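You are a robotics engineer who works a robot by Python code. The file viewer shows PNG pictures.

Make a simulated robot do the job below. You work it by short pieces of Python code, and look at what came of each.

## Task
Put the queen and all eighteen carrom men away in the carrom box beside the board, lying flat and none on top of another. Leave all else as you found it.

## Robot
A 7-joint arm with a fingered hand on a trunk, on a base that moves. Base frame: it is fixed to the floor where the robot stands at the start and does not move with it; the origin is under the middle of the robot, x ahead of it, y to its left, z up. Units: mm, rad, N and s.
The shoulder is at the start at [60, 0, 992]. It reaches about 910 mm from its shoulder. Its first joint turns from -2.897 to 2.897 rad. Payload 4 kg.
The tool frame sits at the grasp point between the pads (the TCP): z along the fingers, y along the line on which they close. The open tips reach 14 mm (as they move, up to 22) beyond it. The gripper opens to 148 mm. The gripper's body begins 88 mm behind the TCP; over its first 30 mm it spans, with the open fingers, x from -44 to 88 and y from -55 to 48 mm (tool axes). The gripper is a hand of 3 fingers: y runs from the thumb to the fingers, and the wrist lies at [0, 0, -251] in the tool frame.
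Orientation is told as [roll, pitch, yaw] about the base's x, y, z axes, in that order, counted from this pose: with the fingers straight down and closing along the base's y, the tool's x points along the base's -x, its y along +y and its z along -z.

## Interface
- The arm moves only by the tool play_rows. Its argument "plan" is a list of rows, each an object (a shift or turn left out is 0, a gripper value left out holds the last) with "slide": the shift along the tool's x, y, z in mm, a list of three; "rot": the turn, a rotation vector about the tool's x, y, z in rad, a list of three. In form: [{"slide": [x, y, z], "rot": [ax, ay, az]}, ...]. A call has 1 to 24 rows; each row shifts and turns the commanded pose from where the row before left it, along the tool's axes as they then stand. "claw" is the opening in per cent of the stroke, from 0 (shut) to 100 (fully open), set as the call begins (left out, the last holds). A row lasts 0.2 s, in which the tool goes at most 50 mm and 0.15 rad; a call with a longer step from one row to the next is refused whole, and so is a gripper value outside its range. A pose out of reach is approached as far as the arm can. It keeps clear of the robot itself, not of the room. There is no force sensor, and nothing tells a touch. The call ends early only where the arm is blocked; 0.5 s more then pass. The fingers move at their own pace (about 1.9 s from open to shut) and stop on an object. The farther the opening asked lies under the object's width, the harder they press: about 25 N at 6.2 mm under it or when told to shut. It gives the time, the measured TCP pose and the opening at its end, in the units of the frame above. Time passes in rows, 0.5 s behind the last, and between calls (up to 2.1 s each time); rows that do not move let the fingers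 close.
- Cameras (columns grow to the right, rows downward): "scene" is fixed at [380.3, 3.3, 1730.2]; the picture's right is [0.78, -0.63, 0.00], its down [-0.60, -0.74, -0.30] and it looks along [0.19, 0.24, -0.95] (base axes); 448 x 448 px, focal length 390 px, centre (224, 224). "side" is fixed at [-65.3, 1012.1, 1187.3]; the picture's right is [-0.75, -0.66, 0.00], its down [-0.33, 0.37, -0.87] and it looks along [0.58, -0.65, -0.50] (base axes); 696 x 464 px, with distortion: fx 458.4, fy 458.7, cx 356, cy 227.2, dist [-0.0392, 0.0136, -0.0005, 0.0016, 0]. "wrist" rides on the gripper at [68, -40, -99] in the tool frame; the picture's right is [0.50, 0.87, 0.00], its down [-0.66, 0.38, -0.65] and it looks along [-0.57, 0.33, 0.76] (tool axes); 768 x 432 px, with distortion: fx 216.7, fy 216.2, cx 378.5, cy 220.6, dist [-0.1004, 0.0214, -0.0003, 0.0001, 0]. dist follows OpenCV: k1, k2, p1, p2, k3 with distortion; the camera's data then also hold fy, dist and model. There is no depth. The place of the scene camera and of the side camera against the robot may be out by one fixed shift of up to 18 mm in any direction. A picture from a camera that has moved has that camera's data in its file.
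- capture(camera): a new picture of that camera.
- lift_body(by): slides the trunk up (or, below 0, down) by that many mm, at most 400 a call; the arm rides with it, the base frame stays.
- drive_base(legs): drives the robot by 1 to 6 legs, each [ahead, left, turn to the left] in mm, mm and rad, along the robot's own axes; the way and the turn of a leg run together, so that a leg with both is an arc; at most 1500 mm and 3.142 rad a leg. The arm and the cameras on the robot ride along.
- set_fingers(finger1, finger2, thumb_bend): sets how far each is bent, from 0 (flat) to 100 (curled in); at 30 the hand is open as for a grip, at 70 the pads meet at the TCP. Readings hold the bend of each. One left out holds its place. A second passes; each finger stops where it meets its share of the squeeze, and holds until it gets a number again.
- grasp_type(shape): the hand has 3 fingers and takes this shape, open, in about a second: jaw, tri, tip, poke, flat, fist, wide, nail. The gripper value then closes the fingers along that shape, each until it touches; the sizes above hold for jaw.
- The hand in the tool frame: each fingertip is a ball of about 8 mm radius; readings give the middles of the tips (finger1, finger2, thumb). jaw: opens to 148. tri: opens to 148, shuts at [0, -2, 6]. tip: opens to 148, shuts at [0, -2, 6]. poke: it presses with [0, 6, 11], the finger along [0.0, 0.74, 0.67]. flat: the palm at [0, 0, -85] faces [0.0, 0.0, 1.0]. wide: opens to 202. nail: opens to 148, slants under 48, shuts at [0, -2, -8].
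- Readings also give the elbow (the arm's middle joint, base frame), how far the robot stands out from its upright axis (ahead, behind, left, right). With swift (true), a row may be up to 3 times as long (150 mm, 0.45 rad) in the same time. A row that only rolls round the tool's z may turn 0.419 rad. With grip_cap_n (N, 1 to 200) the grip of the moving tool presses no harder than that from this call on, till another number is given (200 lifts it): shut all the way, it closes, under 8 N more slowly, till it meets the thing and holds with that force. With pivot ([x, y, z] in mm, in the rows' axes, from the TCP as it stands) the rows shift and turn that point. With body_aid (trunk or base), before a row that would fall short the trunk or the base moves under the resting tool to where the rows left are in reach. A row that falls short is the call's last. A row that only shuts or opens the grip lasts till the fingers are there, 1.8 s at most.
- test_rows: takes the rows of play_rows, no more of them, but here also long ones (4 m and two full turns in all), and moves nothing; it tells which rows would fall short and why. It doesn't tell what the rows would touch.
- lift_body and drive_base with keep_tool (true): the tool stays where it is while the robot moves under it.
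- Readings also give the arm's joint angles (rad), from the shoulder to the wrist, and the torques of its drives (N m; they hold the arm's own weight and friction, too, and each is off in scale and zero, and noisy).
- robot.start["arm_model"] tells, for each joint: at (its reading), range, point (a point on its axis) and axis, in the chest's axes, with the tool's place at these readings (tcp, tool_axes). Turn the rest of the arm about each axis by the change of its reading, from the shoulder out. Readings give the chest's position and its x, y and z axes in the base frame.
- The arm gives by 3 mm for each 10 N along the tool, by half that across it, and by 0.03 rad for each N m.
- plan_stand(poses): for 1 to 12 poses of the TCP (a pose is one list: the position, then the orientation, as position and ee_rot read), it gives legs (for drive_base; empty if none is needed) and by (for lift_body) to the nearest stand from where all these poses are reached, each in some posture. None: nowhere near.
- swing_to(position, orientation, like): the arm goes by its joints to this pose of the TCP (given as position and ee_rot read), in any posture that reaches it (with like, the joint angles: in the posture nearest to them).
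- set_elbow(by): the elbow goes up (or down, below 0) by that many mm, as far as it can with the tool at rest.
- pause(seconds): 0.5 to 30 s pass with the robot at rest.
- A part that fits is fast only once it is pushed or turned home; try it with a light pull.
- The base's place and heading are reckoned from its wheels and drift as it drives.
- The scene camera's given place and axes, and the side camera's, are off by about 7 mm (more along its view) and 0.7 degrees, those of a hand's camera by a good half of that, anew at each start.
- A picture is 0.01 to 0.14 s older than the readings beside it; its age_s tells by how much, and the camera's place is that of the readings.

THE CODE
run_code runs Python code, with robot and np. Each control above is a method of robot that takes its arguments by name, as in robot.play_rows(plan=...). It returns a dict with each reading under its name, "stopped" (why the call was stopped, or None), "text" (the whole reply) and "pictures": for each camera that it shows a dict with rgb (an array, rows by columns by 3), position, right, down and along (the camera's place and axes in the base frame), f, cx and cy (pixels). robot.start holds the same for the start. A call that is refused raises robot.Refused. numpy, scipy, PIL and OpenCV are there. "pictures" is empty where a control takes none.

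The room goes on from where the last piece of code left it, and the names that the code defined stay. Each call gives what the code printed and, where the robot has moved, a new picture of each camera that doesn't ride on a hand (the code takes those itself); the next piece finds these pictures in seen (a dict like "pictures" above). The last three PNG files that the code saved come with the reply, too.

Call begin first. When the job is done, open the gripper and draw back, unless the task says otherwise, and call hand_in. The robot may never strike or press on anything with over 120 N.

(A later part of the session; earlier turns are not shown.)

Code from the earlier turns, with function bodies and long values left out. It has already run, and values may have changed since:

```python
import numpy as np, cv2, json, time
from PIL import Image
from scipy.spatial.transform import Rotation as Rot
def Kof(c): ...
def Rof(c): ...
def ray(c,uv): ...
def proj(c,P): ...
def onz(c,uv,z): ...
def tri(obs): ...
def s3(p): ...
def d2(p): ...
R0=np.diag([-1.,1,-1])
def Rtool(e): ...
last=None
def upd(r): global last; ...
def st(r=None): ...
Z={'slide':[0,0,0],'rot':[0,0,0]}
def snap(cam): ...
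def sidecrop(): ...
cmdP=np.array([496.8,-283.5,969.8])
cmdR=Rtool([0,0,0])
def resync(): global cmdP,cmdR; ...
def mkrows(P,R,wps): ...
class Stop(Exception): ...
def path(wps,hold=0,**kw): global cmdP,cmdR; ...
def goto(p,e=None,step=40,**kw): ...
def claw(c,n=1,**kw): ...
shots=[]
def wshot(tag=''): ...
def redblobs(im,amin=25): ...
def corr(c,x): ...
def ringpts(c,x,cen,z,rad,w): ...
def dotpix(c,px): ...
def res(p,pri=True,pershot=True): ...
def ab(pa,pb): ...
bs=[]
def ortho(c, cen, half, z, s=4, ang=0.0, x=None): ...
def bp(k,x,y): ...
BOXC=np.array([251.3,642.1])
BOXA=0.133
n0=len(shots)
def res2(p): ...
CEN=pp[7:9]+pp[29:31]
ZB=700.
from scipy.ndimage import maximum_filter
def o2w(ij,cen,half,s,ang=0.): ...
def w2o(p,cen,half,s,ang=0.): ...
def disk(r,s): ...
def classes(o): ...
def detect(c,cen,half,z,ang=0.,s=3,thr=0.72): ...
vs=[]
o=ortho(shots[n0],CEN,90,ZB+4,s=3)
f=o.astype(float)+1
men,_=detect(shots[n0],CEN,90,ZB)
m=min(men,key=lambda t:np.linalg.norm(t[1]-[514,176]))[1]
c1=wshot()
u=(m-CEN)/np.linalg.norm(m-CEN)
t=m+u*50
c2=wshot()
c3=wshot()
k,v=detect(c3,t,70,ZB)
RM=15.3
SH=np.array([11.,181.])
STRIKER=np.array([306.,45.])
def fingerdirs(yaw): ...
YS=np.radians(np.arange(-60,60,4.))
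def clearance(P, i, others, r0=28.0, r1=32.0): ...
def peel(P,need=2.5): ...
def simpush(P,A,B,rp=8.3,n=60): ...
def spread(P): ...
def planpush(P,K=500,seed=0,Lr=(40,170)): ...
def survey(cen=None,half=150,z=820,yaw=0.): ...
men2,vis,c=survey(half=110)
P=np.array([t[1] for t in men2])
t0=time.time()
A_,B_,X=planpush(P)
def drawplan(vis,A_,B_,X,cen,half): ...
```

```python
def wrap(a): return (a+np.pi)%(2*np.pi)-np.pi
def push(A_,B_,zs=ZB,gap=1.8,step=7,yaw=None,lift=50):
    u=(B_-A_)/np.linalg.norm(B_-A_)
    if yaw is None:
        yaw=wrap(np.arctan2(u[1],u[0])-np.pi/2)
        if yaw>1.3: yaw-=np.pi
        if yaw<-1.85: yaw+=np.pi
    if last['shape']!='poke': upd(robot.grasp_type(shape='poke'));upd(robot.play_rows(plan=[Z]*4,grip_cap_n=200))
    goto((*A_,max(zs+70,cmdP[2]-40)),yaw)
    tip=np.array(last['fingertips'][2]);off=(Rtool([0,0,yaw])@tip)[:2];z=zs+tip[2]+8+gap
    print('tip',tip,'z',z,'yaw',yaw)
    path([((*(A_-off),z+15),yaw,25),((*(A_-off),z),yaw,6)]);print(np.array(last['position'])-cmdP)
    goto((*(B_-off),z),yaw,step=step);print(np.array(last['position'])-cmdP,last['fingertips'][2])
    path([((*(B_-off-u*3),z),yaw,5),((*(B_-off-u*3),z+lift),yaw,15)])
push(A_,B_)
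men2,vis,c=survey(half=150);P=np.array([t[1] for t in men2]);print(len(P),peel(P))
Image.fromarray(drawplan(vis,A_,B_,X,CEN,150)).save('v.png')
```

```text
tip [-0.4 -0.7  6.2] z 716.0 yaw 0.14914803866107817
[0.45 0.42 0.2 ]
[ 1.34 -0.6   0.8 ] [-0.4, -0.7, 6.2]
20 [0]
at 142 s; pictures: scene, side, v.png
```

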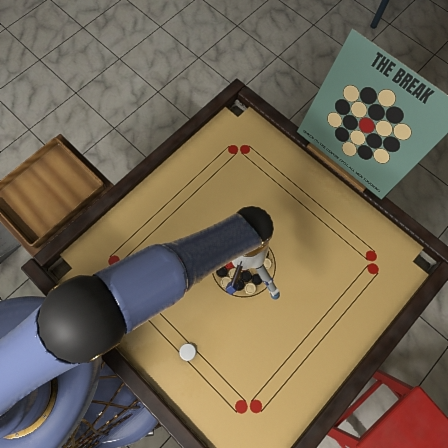

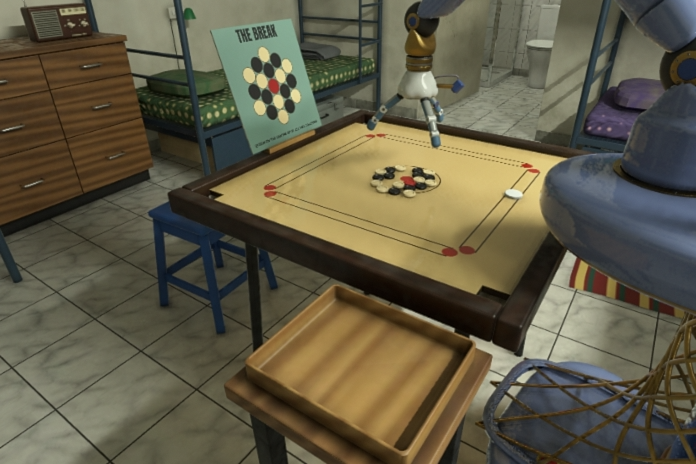

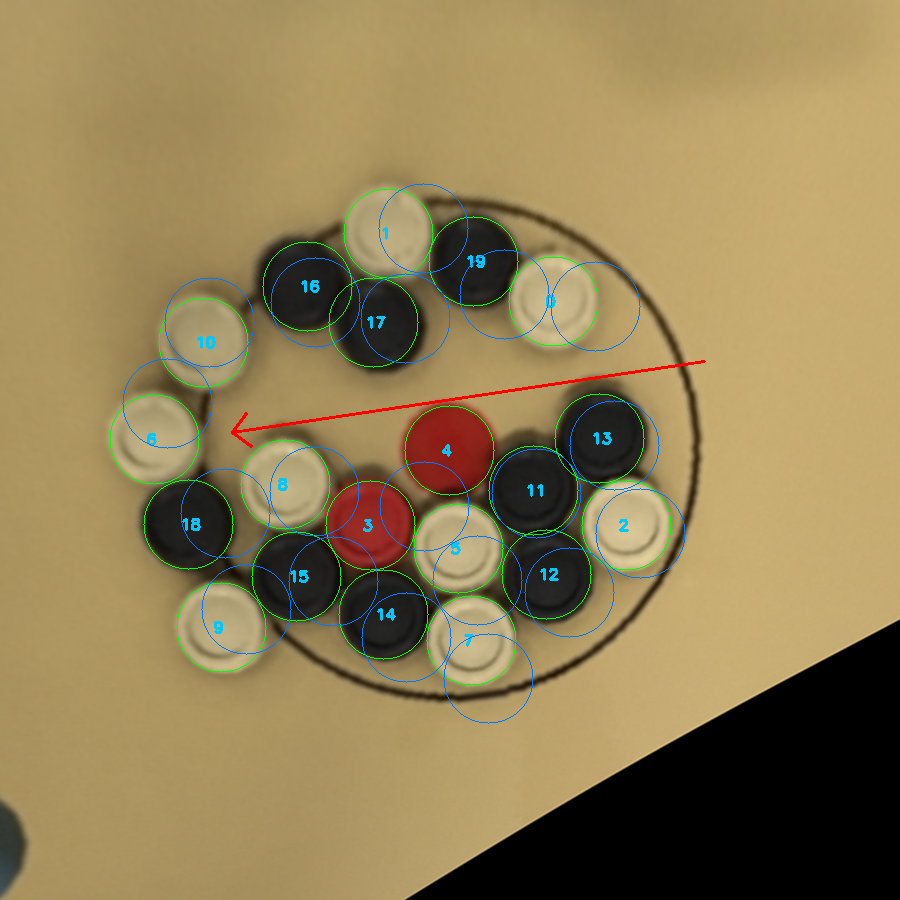

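```python
def clean(k):
    q=[t for t in k if t[0]=='Q' and np.linalg.norm(t[1]-CEN)<5]
    return [t for t in k if not any(t is u for u in q)]
men2=clean(men2);P=np.array([t[1] for t in men2]);print(len(P))
i=0;cl,yaw=clearance(P,i,[j for j in range(len(P)) if j!=i]);print(P[i],cl,yaw)
upd(robot.grasp_type(shape='tip'));claw(29,1,grip_cap_n=200)
goto((*P[i],750),yaw,hold=2);st()
c=wshot();k,v1=detect(c,P[i],60,ZB);print(k)
m=min(k,key=lambda t:np.linalg.norm(t[1]-P[i]))[1];print(m-P[i],c['position']-(cmdP+cmdR@[68,-40,-99]))
m=(m+P[i])/2
path([((*m,728),yaw,15),((*m,714.5),yaw,5)],hold=1);st();c1=wshot()
claw(0,1,grip_cap_n=5);st();claw(0,3);st();c2=wshot()
goto((*m,746),yaw,step=8);st();c3=wshot()
def crop(c): return cv2.resize(c['rgb'][90:300,240:520],None,fx=2,fy=2,interpolation=cv2.INTER_CUBIC)
Image.fromarray(np.hstack([crop(x) for x in (c1,c2,c3)])).save('w.png');Image.fromarray(v1).save('v.png')
```

```text
19
[602.49  89.74] 4.722137088434685 -0.4886921905584123
t 146.3 pos [602.8, 90.3, 749.6] rot [-0.004, 0.003, -0.491] gap 42.4 tips [[26.2, 14.5, 6.3], [-25.2, 14.9, 7.1], [-0.5, -28.8, 6.1]] chestz 1053.3
[('W', array([601.32,  87.91]), 0.9549213647842407), ('Q', array([553.32, 122.91]), 0.8571383953094482), ('B', array([555.99,  71.91]), 0.8400471210479736)]
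[-1.17 -1.83] [1.13 1.85 2.1 ]
t 147.8 pos [602.3, 89.0, 715.5] rot [-0.006, -0.001, -0.49] gap 42.5 tips [[26.2, 14.5, 6.3], [-25.0, 14.4, 6.0], [-0.5, -28.8, 6.1]] chestz 1053.3
t 149.2 pos [602.3, 89.0, 715.3] rot [-0.006, -0.001, -0.49] gap 26.1 tips [[19.1, 10.5, 6.7], [-19.0, 10.4, 5.6], [0.1, -19.9, 6.5]] chestz 1053.3
t 149.9 pos [602.4, 89.0, 715.3] rot [-0.006, -0.001, -0.49] gap 26.1 tips [[19.1, 10.5, 6.7], [-19.0, 10.4, 5.6], [0.1, -19.9, 6.5]] chestz 1053.3
t 151.1 pos [602.7, 88.2, 746.3] rot [-0.006, -0.001, -0.49] gap 26.1 tips [[19.1, 10.5, 6.7], [-19.0, 10.4, 5.6], [0.1, -19.9, 6.5]] chestz 1053.3
at 151 s; pictures: scene, side, w.png, v.png
```

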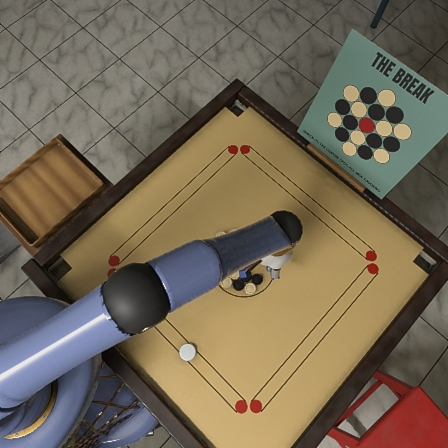

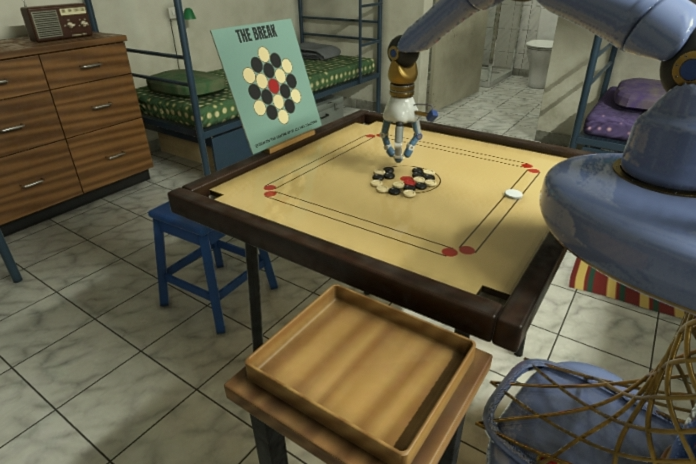

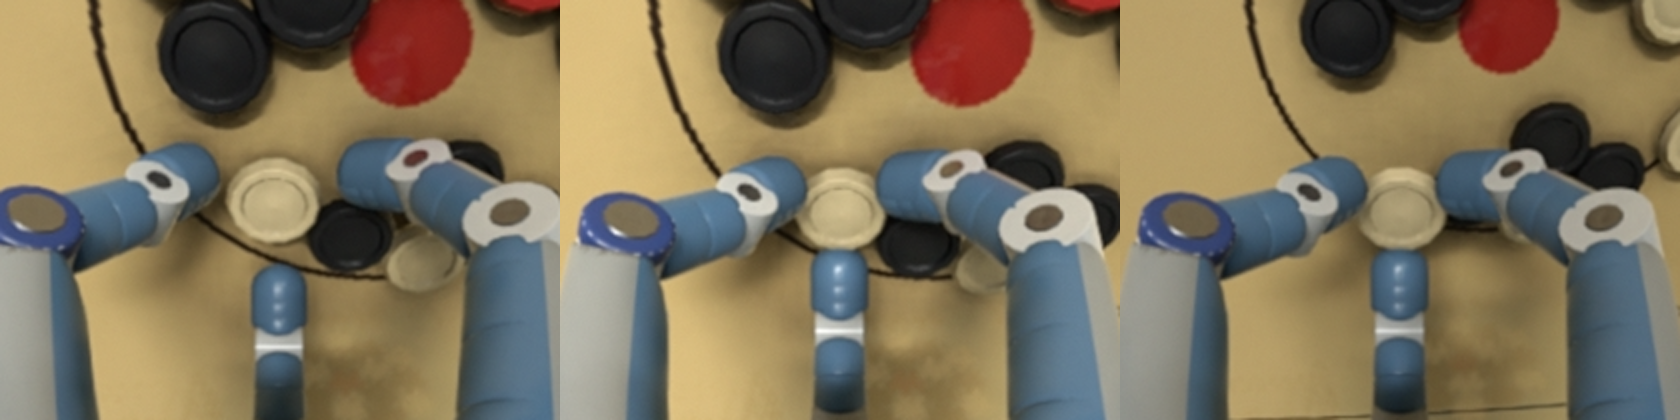

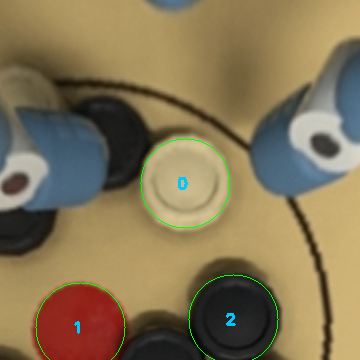

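```python
from scipy.optimize import minimize
HU,HV=124.,103.
FA=np.radians([-90,30,150])
def laycl(v):
    Q=v[:38].reshape(19,2);y=v[38:]
    a=y[:,None]+FA;U=np.stack([np.cos(a),np.sin(a)],-1)
    E=Q[:,None]+45*U;wall=np.r_[(HU-np.abs(E[...,0])-9.5).ravel(),(HV-np.abs(E[...,1])-9.5).ravel()]-1.5
    ii,jj=np.tril_indices(19,-1);D=Q[jj]-Q[ii];Ui=U[ii]
    t=np.clip((Ui*D[:,None]).sum(-1),22,30);f=np.linalg.norm(Ui*t[...,None]-D[:,None],axis=-1)-RM-8.3
    return np.r_[wall,f.ravel(),np.linalg.norm(D,axis=1)-2*RM-3]
def obj(v,T=1.0):
    c=laycl(v);m=c.min();return -(m-T*np.log(np.exp(-(c-m)/T).sum()))
best=[];rg=np.random.default_rng(1);t0=time.time()
while time.time()-t0<45:
    typ=rg.integers(3)
    if typ==0: G=np.array([(u,v) for u in np.linspace(84,-84,5) for v in np.linspace(63,-63,4)])
    elif typ==1: G=np.array([(u+(10 if k%2 else -10),v) for k,v in enumerate(np.linspace(63,-63,4)) for u in np.linspace(80,-80,5)])
    else: G=np.array([(u,v+(9 if k%2 else -9)) for k,u in enumerate(np.linspace(86,-86,5)) for v in np.linspace(60,-60,4)])
    G=np.delete(G,rg.integers(20),0);o=rg.integers(3)
    if o==1: G=G[np.argsort(-np.maximum(np.abs(G[:,0])/84,np.abs(G[:,1])/63)+rg.normal(0,.02,19))]
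    if o==2: G=G[np.argsort(-(G@rg.normal(size=2)))]
    v=np.r_[G.ravel(),np.zeros(19)]
    for i in range(19):
        cand=np.radians(np.arange(-60,60,10.));sc=[]
        for y in cand:
            U=np.c_[np.cos(y+FA),np.sin(y+FA)];E=G[i]+45*U
            s=np.r_[HU-np.abs(E[:,0])-11,HV-np.abs(E[:,1])-11,np.linalg.norm(G[i]+29*U[:,None]-G[None,:i],axis=-1).ravel()-23.6].min();sc.append(s)
        v[38+i]=cand[np.argmax(sc)]
    S=np.r_[np.ones(38),np.full(19,1/30)]
    r_=minimize(lambda w:obj(w*S,0.6),v/S,method='L-BFGS-B',options={'maxiter':150});best.append((laycl(r_.x*S).min(),typ,o,r_.x*S))
best.sort(key=lambda t:-t[0]);print(len(best),[(round(b[0],1),int(b[1]),int(b[2])) for b in best[:8]])
LAY=best[0][3];Q=LAY[:38].reshape(19,2);QY=LAY[38:];print(np.c_[Q,np.degrees(QY)])
v=np.full((840,720,3),255,np.uint8);f=lambda p_:w2o(p_,np.zeros(2),(140,120),3)
cv2.rectangle(v,f((HU,HV)),f((-HU,-HV)),(0,0,0),2)
for i in range(19):
    cv2.circle(v,f(Q[i]),45,(0,0,0),2);cv2.putText(v,str(i),f(Q[i]),0,.6,(255,0,0),2)
    for a in QY[i]+FA: cv2.line(v,f(Q[i]+22*np.array([np.cos(a),np.sin(a)])),f(Q[i]+45*np.array([np.cos(a),np.sin(a)])),(0,120,255),2)
Image.fromarray(v).save('v.png')
```

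```text
8 [(np.float64(3.2), 0, 1), (np.float64(3.2), 2, 2), (np.float64(2.8), 1, 2), (np.float64(2.8), 2, 1), (np.float64(2.6), 2, 1), (np.float64(2.5), 2, 0), (np.float64(2.4), 2, 0), (np.float64(2.2), 2, 1)]
[[-23.96  61.1   -0.  ]
 [ 22.38  64.29  -1.16]
 [-69.01  65.91   0.15]
 [ 70.42  65.81   0.07]
 [-10.19 -65.82 -60.  ]
 [-39.96 -44.22 -15.26]
 [ 39.26 -65.68 -59.85]
 [-70.97 -64.63 -58.57]
 [-86.71  33.25 -30.  ]
 [ 76.45  -8.08  30.  ]
 [ 87.1  -44.46  29.8 ]
 [-86.97 -15.9  -29.9 ]
 [ 86.4   29.76  30.32]
 [ 35.2   25.28   0.53]
 [-33.95  24.39  -2.06]
 [-50.54  -8.91 -32.04]
 [ 41.23 -25.99  40.4 ]
 [  0.78  11.21 -54.73]
 [  4.37 -26.18  19.28]]
at 151 s; pictures: v.png
```

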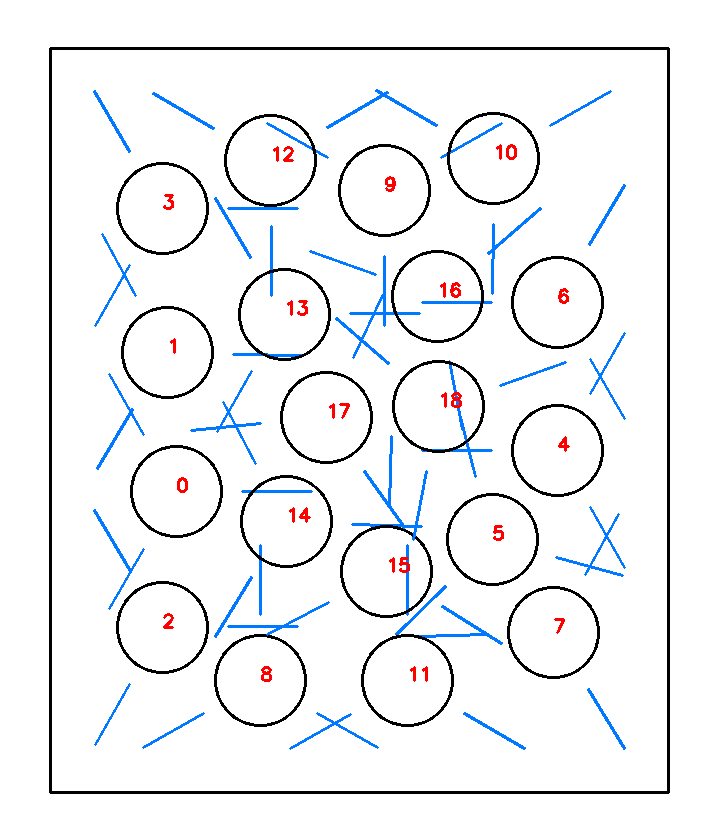

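```python
def b2w(q): 
    c,s=np.cos(BOXA),np.sin(BOXA);return BOXC+np.array([c*q[0]-s*q[1],s*q[0]+c*q[1]])
def w2b(p_):
    c,s=np.cos(BOXA),np.sin(BOXA);d=np.array(p_[:2])-BOXC;return np.array([c*d[0]+s*d[1],-s*d[0]+c*d[1]])
rows=[]
for z in (695,664.3):
    row=[]
    for s_ in bs:
        o=ortho(s_,BOXC,(140,120),z,s=2.5,ang=BOXA);o=np.clip(o*1.4,0,255).astype(np.uint8)
        g=lambda q:w2o(b2w(q),BOXC,(140,120),2.5,BOXA)
        cv2.rectangle(o,g((HU,HV)),g((-HU,-HV)),(0,255,0),1);row.append(o)
    rows.append(np.hstack(row))
Image.fromarray(np.vstack(rows)).save('w.png')
```

```text
at 151 s; pictures: w.png
```

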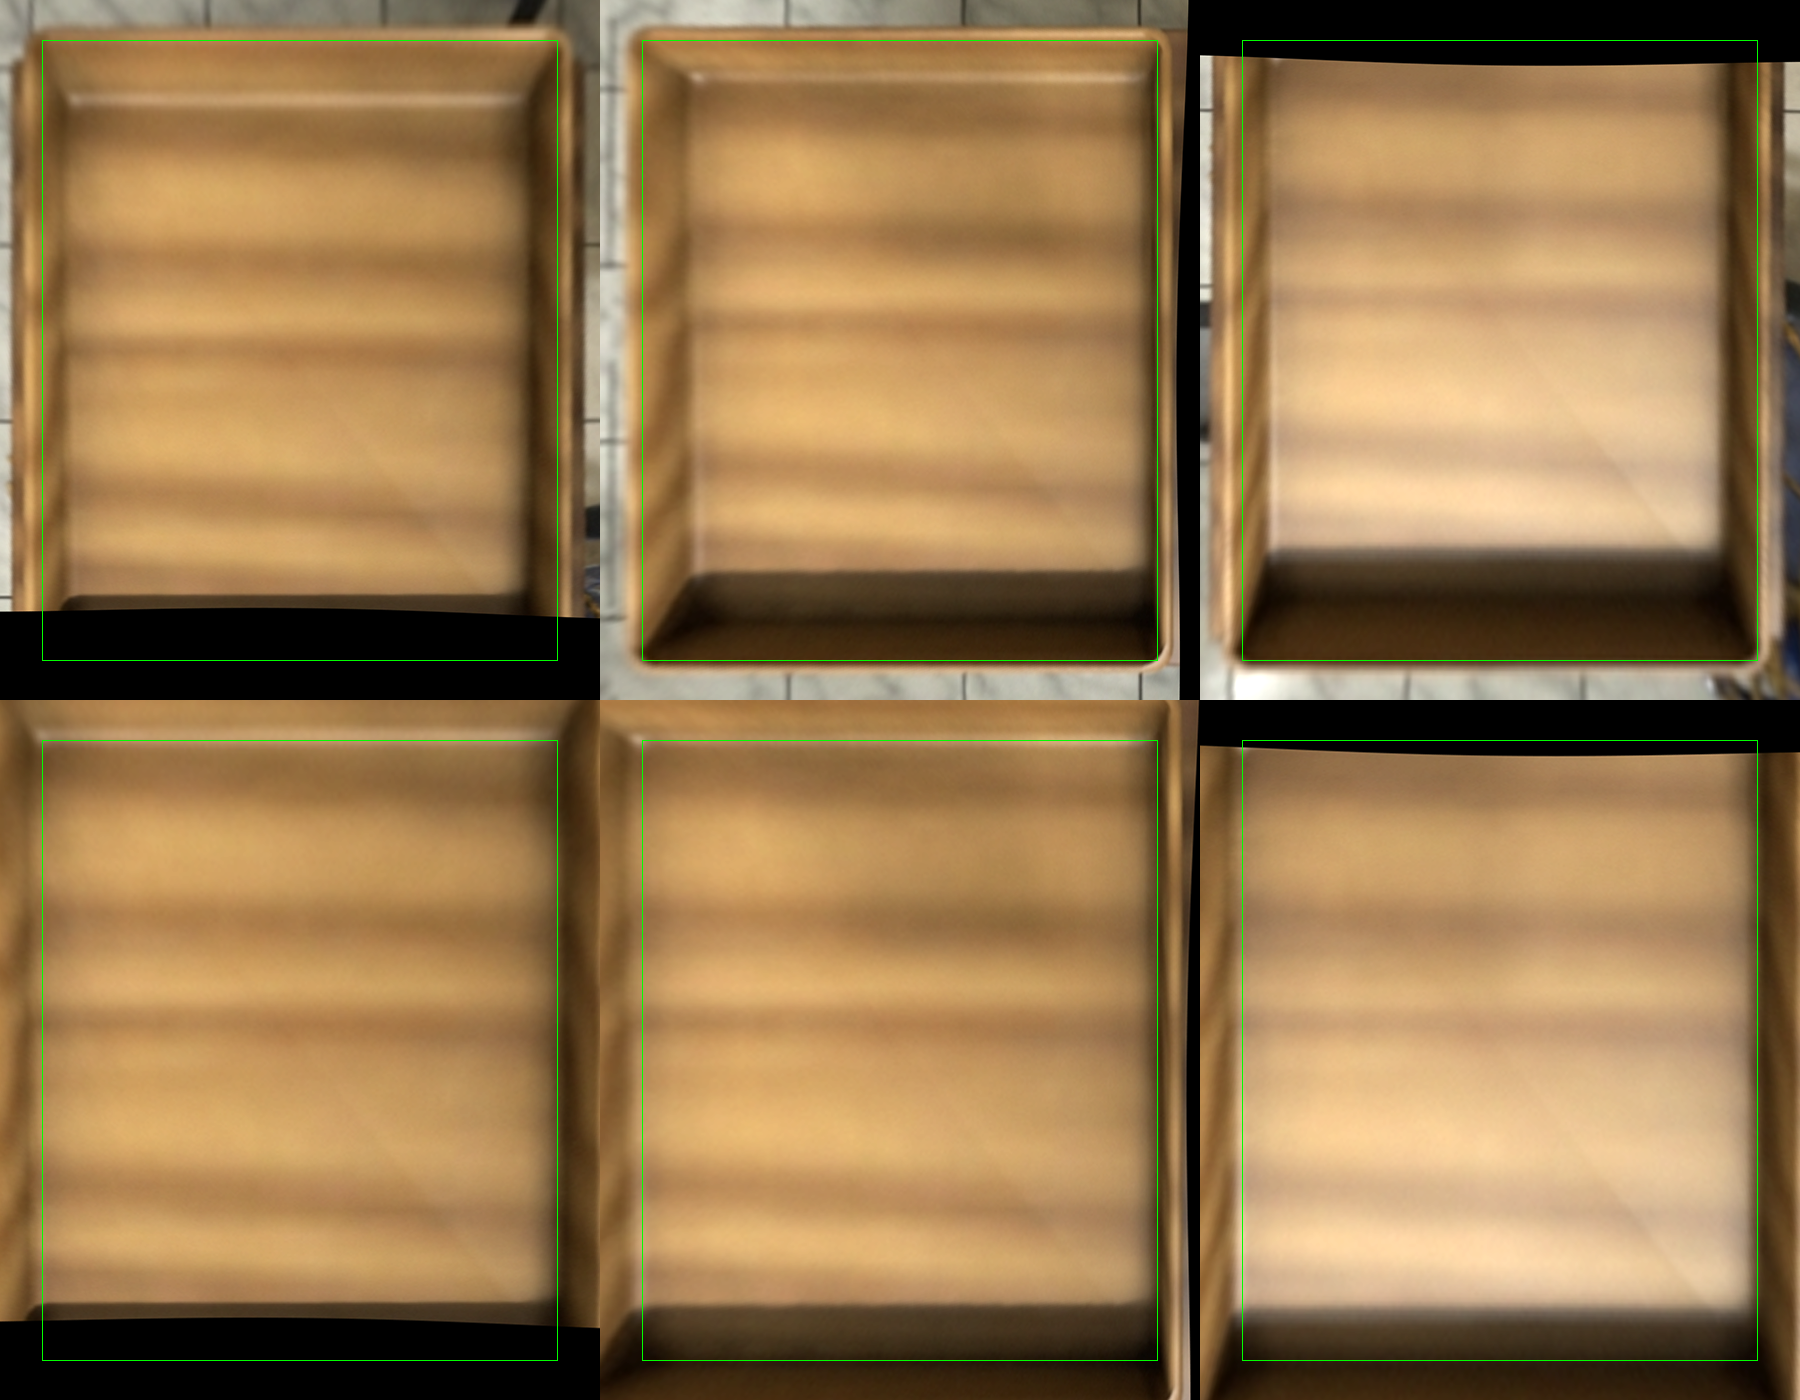

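```python
def near3(y,ref): return y+np.round((ref-y)/(2*np.pi/3))*2*np.pi/3
def curyaw(): return Rot.from_matrix(cmdR@R0.T).as_euler('xyz')[2]
t=b2w(Q[0]);yb=near3(QY[0]+BOXA,0.6);print(t,yb)
y0=curyaw()
path([((*cmdP[:2],778),None,16),((420,420,778),(y0+yb)/2,35),((*t,778),yb,35)]);st();c0=wshot()
goto((*t,690),yb,step=15,hold=1);st()
for z in (684,682,680.5,679,677.5,676):
    r=goto((*t,z),yb,hold=1);print(z,r['position'],r['finger_gap'],r['fingertips'],r['joint torques'])
    if r['position'][2]-z>2.3:break
c1=wshot()
Image.fromarray(np.hstack([crop(x) for x in (c0,c1)])).save('w.png')
```

```text
[219.45 699.48] 0.13299974060881542
t 156.1 pos [219.2, 699.5, 778.8] rot [-0.004, -0.004, 0.135] gap 0.0 tips [[6.2, 4.0, 7.2], [-5.8, 4.0, 5.4], [-0.2, -5.5, 6.3]] chestz 1052.9
t 158.0 pos [219.6, 700.2, 689.7] rot [-0.002, -0.004, 0.135] gap 0.0 tips [[6.2, 4.0, 7.2], [-5.8, 4.0, 5.4], [-0.2, -5.5, 6.3]] chestz 1052.9
684 [220.5, 700.1, 684.8] 0.0 [[6.2, 4.0, 7.2], [-5.8, 4.0, 5.4], [-0.2, -5.5, 6.3]] [-0.37, -19.34, 1.26, -4.45, -0.02, -0.02, 0.05]
682 [220.9, 699.0, 681.9] 0.0 [[6.2, 4.0, 7.2], [-5.8, 4.0, 5.4], [-0.2, -5.5, 6.3]] [-0.22, -18.93, 1.48, -4.96, -0.02, 0.06, 0.06]
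680.5 [220.1, 699.9, 681.8] 0.0 [[6.2, 4.0, 7.2], [-5.8, 4.0, 5.4], [0.1, -6.9, 6.1]] [-0.21, -19.22, 1.36, -4.33, -0.02, 0.04, 0.02]
679 [219.7, 699.6, 681.6] 0.0 [[6.2, 4.0, 7.2], [-5.8, 4.0, 5.4], [0.1, -6.9, 6.1]] [-0.34, -17.39, 1.35, -3.77, 0.03, 0.23, 0.02]
at 160 s; pictures: scene, side, w.png
```

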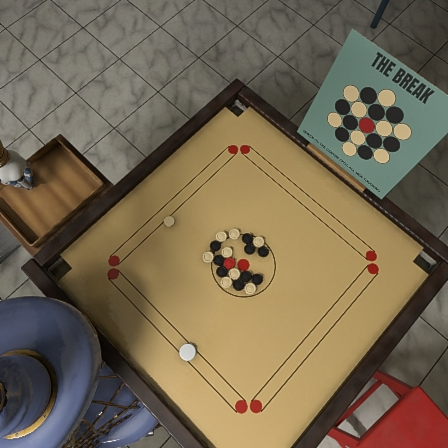

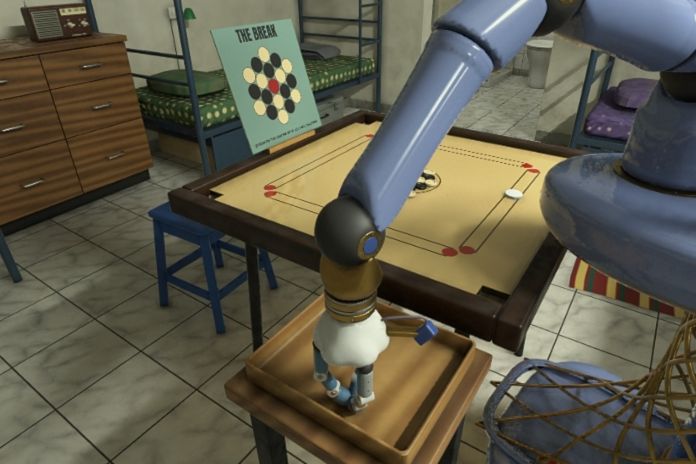

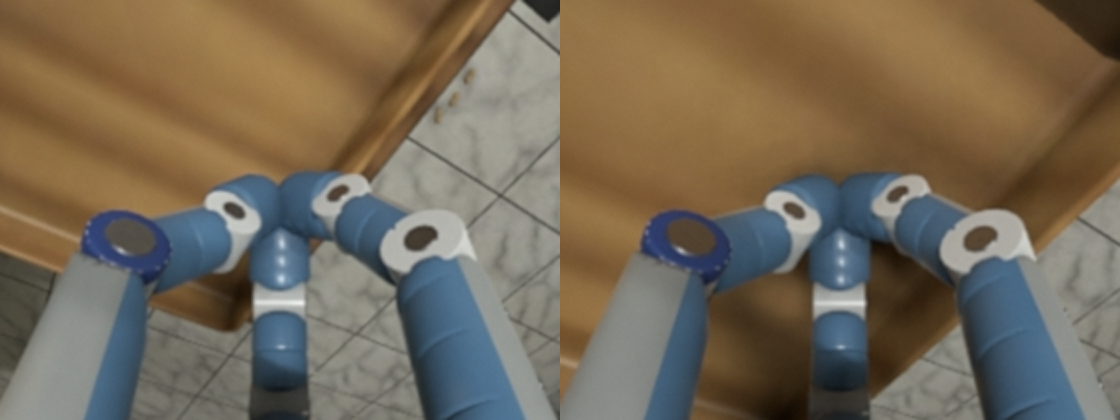

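```python
ZBOX=666.3
goto((*t,790),None,step=20)
g=onz(seen['scene'],[(169,221)],727)[0,:2]+[5,-9];print(g)
goto((400,450,800),0.)
k,vis,c=survey(cen=g,half=70,z=790);print(k)
m=k[0][1]
upd(robot.grasp_type(shape='nail'));claw(28,1,grip_cap_n=200)
goto((*m,735),0.,hold=1);st()
c=wshot();k,v1=detect(c,m,60,ZB);print(k,m)
m=min(k,key=lambda t:np.linalg.norm(t[1]-m))[1]
path([((*m,708),0.,15),((*m,699),0.,5)],hold=1);st();c1=wshot()
claw(0,1,grip_cap_n=5);st();claw(0,3);st();c2=wshot()
goto((*m,715),0.,step=8);st();c3=wshot()
for j in range(2):
    path([((*(m+[-60,40]),715),0.3,35),((*m,715),0.,35)]*2);st()
upd(robot.pause(seconds=5));st();c4=wshot()
Image.fromarray(np.vstack([np.hstack([crop(x) for x in (c1,c2)]),np.hstack([crop(x) for x in (c3,c4)])])).save('w.png')
```

```text
[474.93 343.21]
[('W', array([470.76, 342.71]), 0.9134277105331421)]
t 170.8 pos [471.3, 342.4, 735.5] rot [-0.001, 0.005, 0.006] gap 40.7 tips [[25.0, 14.6, -7.9], [-25.4, 14.3, -7.6], [0.0, -29.3, -8.4]] chestz 1052.5
[('W', array([418.6 , 352.54]), 0.7001468539237976)] [470.76 342.71]
t 172.8 pos [417.7, 354.0, 703.1] rot [0.003, 0.011, 0.004] gap 41.3 tips [[22.6, 13.5, -10.8], [-25.4, 14.3, -7.6], [0.0, -29.3, -8.4]] chestz 1051.0
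t 175.3 pos [419.3, 352.8, 701.2] rot [0.001, 0.009, 0.002] gap 0.0 tips [[8.9, 7.7, -9.8], [-5.9, 5.4, -6.6], [-0.1, -6.2, -6.2]] chestz 1051.9
t 176.2 pos [419.5, 352.3, 701.9] rot [-0.001, 0.004, 0.005] gap 0.0 tips [[7.7, 4.1, -8.5], [-5.9, 5.0, -7.5], [0.5, -5.9, -6.7]] chestz 1051.9
t 177.1 pos [419.0, 352.3, 715.2] rot [-0.001, 0.005, 0.005] gap 0.0 tips [[7.7, 4.1, -8.5], [-5.9, 5.0, -7.5], [0.5, -5.9, -6.7]] chestz 1051.9
t 180.1 pos [419.1, 352.2, 715.5] rot [-0.002, 0.002, 0.005] gap 0.0 tips [[7.7, 4.1, -8.5], [-5.9, 5.0, -7.5], [0.5, -5.9, -6.7]] chestz 1051.9
t 183.0 pos [420.5, 352.3, 717.1] rot [-0.002, 0.005, 0.005] gap 0.0 tips [[7.7, 4.1, -8.5], [-5.9, 5.0, -7.5], [0.5, -5.9, -6.7]] chestz 1051.5
t 188.0 pos [420.3, 352.2, 717.1] rot [-0.003, 0.005, 0.006] gap 0.0 tips [[7.7, 4.1, -8.5], [-5.9, 5.0, -7.5], [0.5, -5.9, -6.7]] chestz 1051.5
at 188 s; pictures: scene, side, w.png
```

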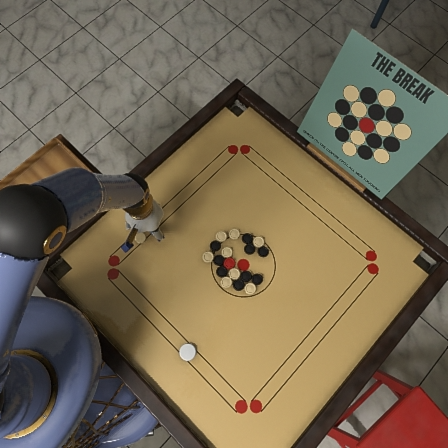

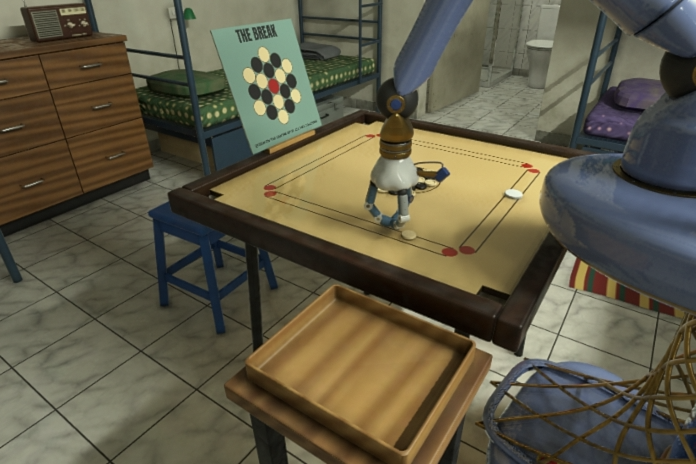

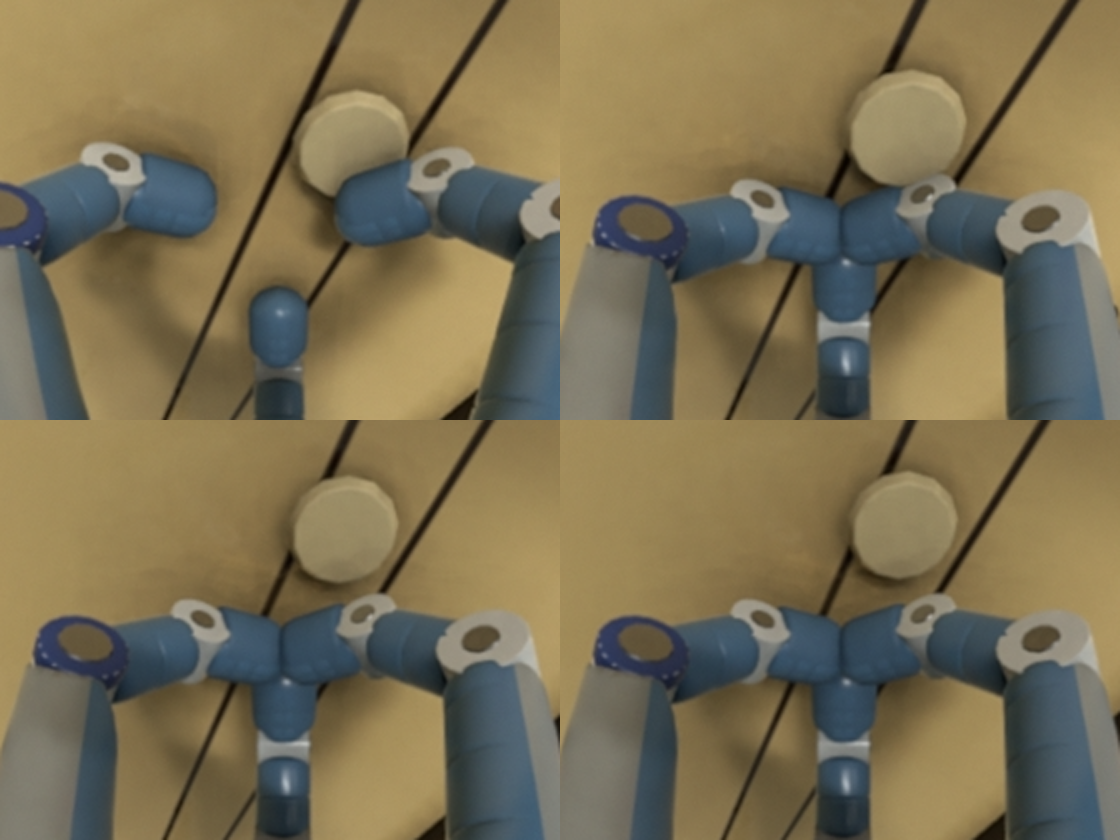

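```python
ss=shots[-6:]
for s_ in ss: print(s_['tag'],s_['cP'],s_['position'],s_['age_s'])
Image.fromarray(np.hstack([ortho(s_,np.array([440,345.]),90,704,s=3) for s_ in (ss[0],ss[1],ss[5])])).save('v.png')
Image.fromarray(np.vstack([ss[0]['rgb'],ss[1]['rgb']])).save('w.png')
```

```text
survey [461.94 335.7  790.  ] [396.4 296.9 889.7] 0.077
 [470.76 342.71 735.  ] [404.9 303.1 834.4] 0.073
 [418.6  352.54 699.  ] [353.2 313.5 804.6] 0.075
 [418.6  352.54 699.  ] [353.1 314.3 800.2] 0.101
 [418.6  352.54 715.  ] [353.  312.7 815.1] 0.087
 [418.6  352.54 715.  ] [355.1 313.6 816.1] 0.083
at 188 s; pictures: v.png, w.png
```

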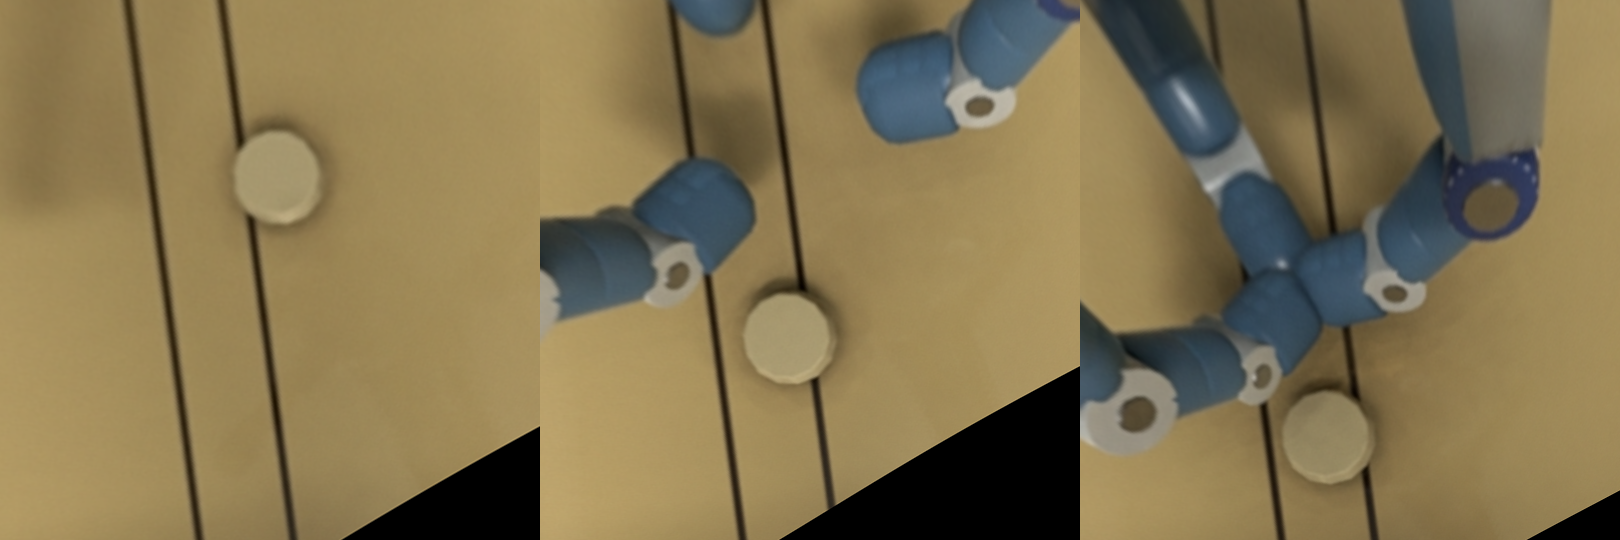

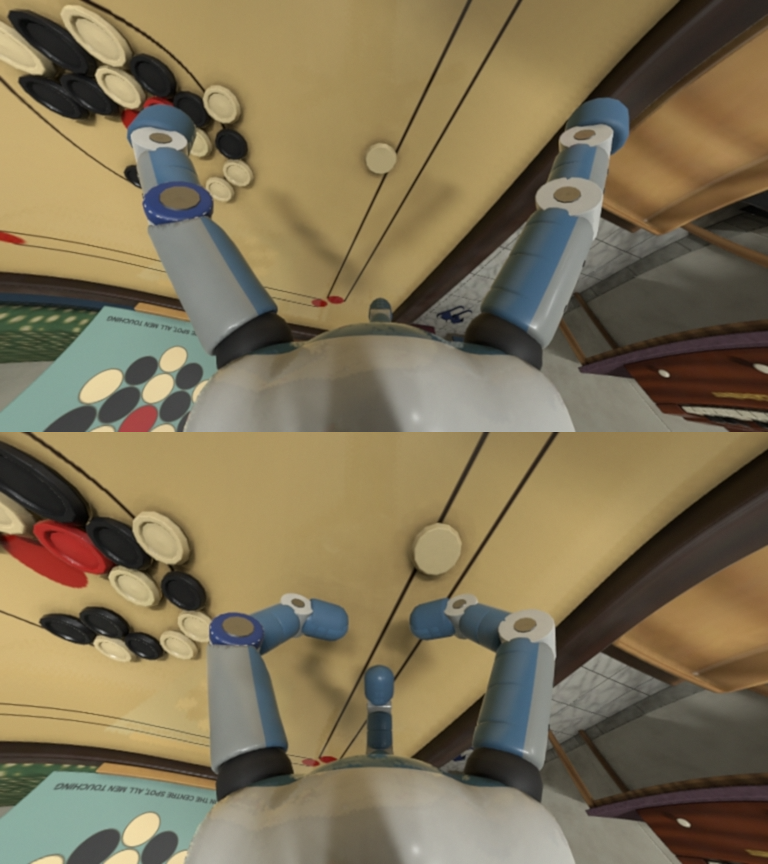

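```python
m=np.array([384.,352.])
goto((*cmdP[:2],740),None,step=15);claw(28,1,grip_cap_n=200)
goto((*m,735),0.,hold=1);st()
def refine(m,zs=ZB,tol=6):
    c=wshot('hover');k,v=detect(c,m,60,zs)
    if not k: raise Stop('none seen')
    t=min(k,key=lambda t:np.linalg.norm(t[1]-m))
    if np.linalg.norm(t[1]-m)>tol: Image.fromarray(v).save('v.png');raise Stop(f'moved {t} {m}')
    return t[1],c
m1,c=refine(m);upd(robot.pause(seconds=1));m2,c=refine(m1,tol=2);print(m1,m2);m=m2
path([((*m,708),0.,15),((*m,699),0.,5)],hold=1);st();c1=wshot()
claw(0,1,grip_cap_n=5);st();claw(0,3);st();c2=wshot()
goto((*m,712),0.,step=8);st();c3=wshot()
if last['finger_gap']>15:
    for j in range(2):
        path([((*(m+[70,-20]),712),0.3,35),((*m,712),0.,35)]*2);st()
        if last['finger_gap']<15:break
    upd(robot.pause(seconds=5));st()
c4=wshot()
Image.fromarray(np.vstack([np.hstack([crop(x) for x in (c1,c2)]),np.hstack([crop(x) for x in (c3,c4)])])).save('w.png')
```

```text
t 190.7 pos [384.3, 351.2, 738.2] rot [-0.002, 0.005, 0.006] gap 40.9 tips [[24.9, 14.2, -8.0], [-24.5, 14.5, -8.2], [-0.1, -28.3, -8.1]] chestz 1051.5
[383.17 352.83] [383.   352.67]
t 192.7 pos [383.7, 351.2, 698.9] rot [-0.003, 0.007, 0.006] gap 40.9 tips [[24.9, 14.2, -8.0], [-24.5, 14.5, -8.2], [-0.1, -28.3, -8.1]] chestz 1051.5
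t 193.8 pos [383.6, 351.2, 699.2] rot [-0.003, 0.005, 0.006] gap 27.6 tips [[18.8, 11.8, -8.5], [-19.0, 10.7, -8.2], [0.5, -21.9, -8.1]] chestz 1051.5
t 194.6 pos [383.6, 351.2, 699.1] rot [-0.003, 0.005, 0.006] gap 26.7 tips [[17.1, 9.7, -7.4], [-18.1, 9.7, -8.9], [0.3, -21.5, -8.8]] chestz 1051.5
t 195.5 pos [384.8, 351.6, 713.0] rot [-0.003, 0.005, 0.006] gap 26.7 tips [[17.1, 9.7, -7.4], [-18.1, 9.7, -8.9], [0.3, -21.5, -8.8]] chestz 1051.5
t 198.5 pos [383.9, 353.3, 712.2] rot [-0.003, 0.003, 0.001] gap 26.1 tips [[17.1, 9.7, -7.4], [-17.9, 10.4, -7.3], [0.2, -21.1, -8.5]] chestz 1051.4
t 201.3 pos [385.0, 352.9, 713.3] rot [-0.003, -0.005, 0.003] gap 26.2 tips [[18.2, 10.4, -8.8], [-17.8, 8.6, -8.6], [0.0, -21.4, -6.9]] chestz 1052.1
t 206.3 pos [384.0, 352.7, 713.3] rot [-0.003, -0.003, 0.005] gap 26.6 tips [[18.2, 10.4, -8.8], [-17.7, 9.8, -8.1], [-0.1, -21.3, -7.4]] chestz 1052.1
at 206 s; pictures: scene, side, w.png
```

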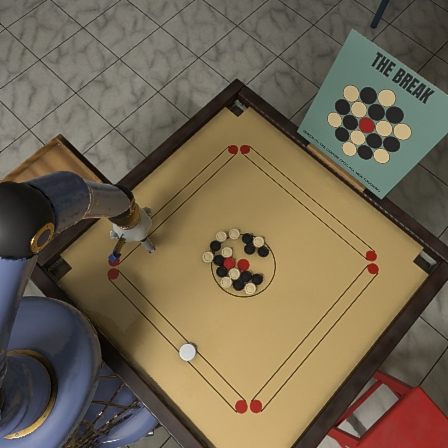

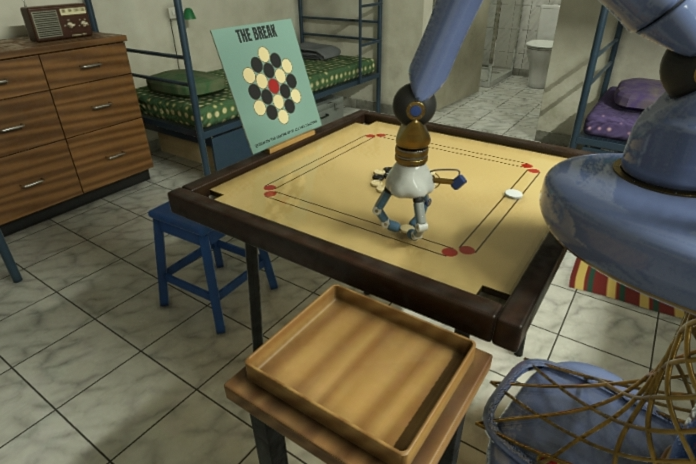

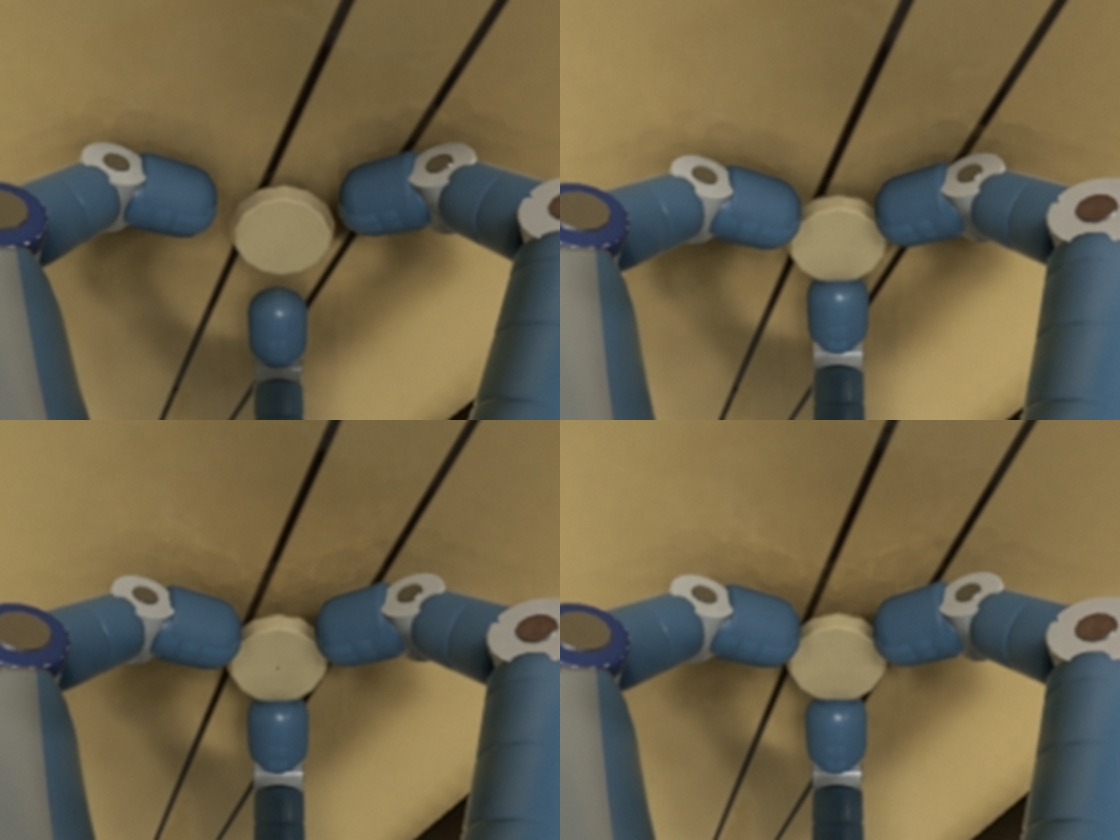

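```python
def laycl2(v,N,rw=52.,r1=38.):
    Q=v[:2*N].reshape(N,2);y=v[2*N:]
    a=y[:,None]+FA;U=np.stack([np.cos(a),np.sin(a)],-1)
    E=Q[:,None]+rw*U;wall=np.r_[(HU-np.abs(E[...,0])-9.5).ravel(),(HV-np.abs(E[...,1])-9.5).ravel()]-1.0
    ii,jj=np.tril_indices(N,-1);D=Q[jj]-Q[ii];Ui=U[ii]
    t=np.clip((Ui*D[:,None]).sum(-1),21,r1);f=np.linalg.norm(Ui*t[...,None]-D[:,None],axis=-1)-RM-8.3
    return np.r_[wall,f.ravel(),np.linalg.norm(D,axis=1)-2*RM]
def optlay(N,T=40,seed=0):
    best=[];rg=np.random.default_rng(seed);t0=time.time()
    def ob(v):
        c=laycl2(v,N);m=c.min();return -(m-.6*np.log(np.exp(-(c-m)/.6).sum()))
    GU,GV,GY=np.meshgrid(np.arange(-86,87,4.),np.arange(-64,65,4.),np.radians(np.arange(-60,60,10.)),indexing='ij')
    C=np.c_[GU.ravel(),GV.ravel()];Y=GY.ravel();U=np.stack([np.cos(Y[:,None]+FA),np.sin(Y[:,None]+FA)],-1);E=C[:,None]+52*U
    w=np.minimum(HU-np.abs(E[...,0]),HV-np.abs(E[...,1])).min(1)-10.5;ok=w>-1;C,Y,U,w=C[ok],Y[ok],U[ok],w[ok]
    seeds=[]
    while time.time()-t0<T*.5:
        cl=w.copy();L=[];th=rg.uniform(0,6.28);a,b=rg.uniform(0,1,2);need=rg.uniform(-1,2)
        pref=a*(C@[np.cos(th),np.sin(th)])+b*np.maximum(np.abs(C[:,0])-21,np.abs(C[:,1]))*2+rg.normal(0,2,len(C))
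        for n in range(N):
            ok=cl>=need
            k=np.argmax(np.where(ok,pref,-1e9)) if ok.any() else np.argmax(cl)
            L.append((*C[k],Y[k],cl[k]));D=C[k]-C;t=np.clip((U*D[:,None]).sum(-1),21,38)
            cl=np.minimum(cl,np.minimum(np.linalg.norm(U*t[...,None]-D[:,None],axis=-1).min(1)-23.6,np.linalg.norm(D,axis=1)-30.6))
        L=np.array(L);seeds.append((np.minimum(L[:,3],2).sum(),L))
    seeds.sort(key=lambda t:-t[0]);S=np.r_[np.ones(2*N),np.full(N,1/30)]
    for s_,L in seeds:
        if time.time()-t0>T:break
        v=np.r_[L[:,:2].ravel(),L[:,2]];r_=minimize(lambda w:ob(w*S),v/S,method='L-BFGS-B',options={'maxiter':100});best.append((laycl2(r_.x*S,N).min(),r_.x*S))
    best.sort(key=lambda t:-t[0]);print(len(seeds),[round(float(b[0]),1) for b in best]);return best[0][1]
LAY=optlay(19,T=70);Q=LAY[:38].reshape(19,2);QY=LAY[38:];print(np.c_[Q,np.degrees(QY)])
v=np.full((840,720,3),255,np.uint8);f=lambda p_:w2o(p_,np.zeros(2),(140,120),3)
cv2.rectangle(v,f((HU,HV)),f((-HU,-HV)),(0,0,0),2)
for i in range(19):
    cv2.circle(v,f(Q[i]),45,(0,0,0),2);cv2.putText(v,str(i),f(Q[i]),0,.6,(255,0,0),2)
    for a in QY[i]+FA: cv2.line(v,f(Q[i]+22*np.array([np.cos(a),np.sin(a)])),f(Q[i]+52*np.array([np.cos(a),np.sin(a)])),(0,120,255),2)
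Image.fromarray(v).save('v.png')
```

```text
206 [1.9, 1.7, 1.7, 1.7, 1.5, 1.3, 1.3, 1.3, 1.2, 1.1, 1.0]
[[ 65.4  -63.44 -60.19]
 [  5.24 -62.57 -60.  ]
 [ 84.17 -32.93  30.  ]
 [-49.58 -63.85 -60.  ]
 [ 85.19  44.43  29.94]
 [-75.04 -41.68 -20.86]
 [ 30.   -38.44  14.56]
 [ 30.6   63.89  -0.  ]
 [-81.56  -6.14 -34.74]
 [-21.83  58.81   5.3 ]
 [-24.33 -38.22   3.  ]
 [-64.1   64.22   0.24]
 [ 52.97  40.13  39.28]
 [-53.76  11.85   1.56]
 [  4.95  37.22  60.58]
 [-25.08  -5.18 -65.32]
 [ 61.93  -1.17  -8.13]
 [-84.9   38.46 -30.68]
 [  7.42   2.2   -8.02]]
at 206 s; pictures: v.png
```

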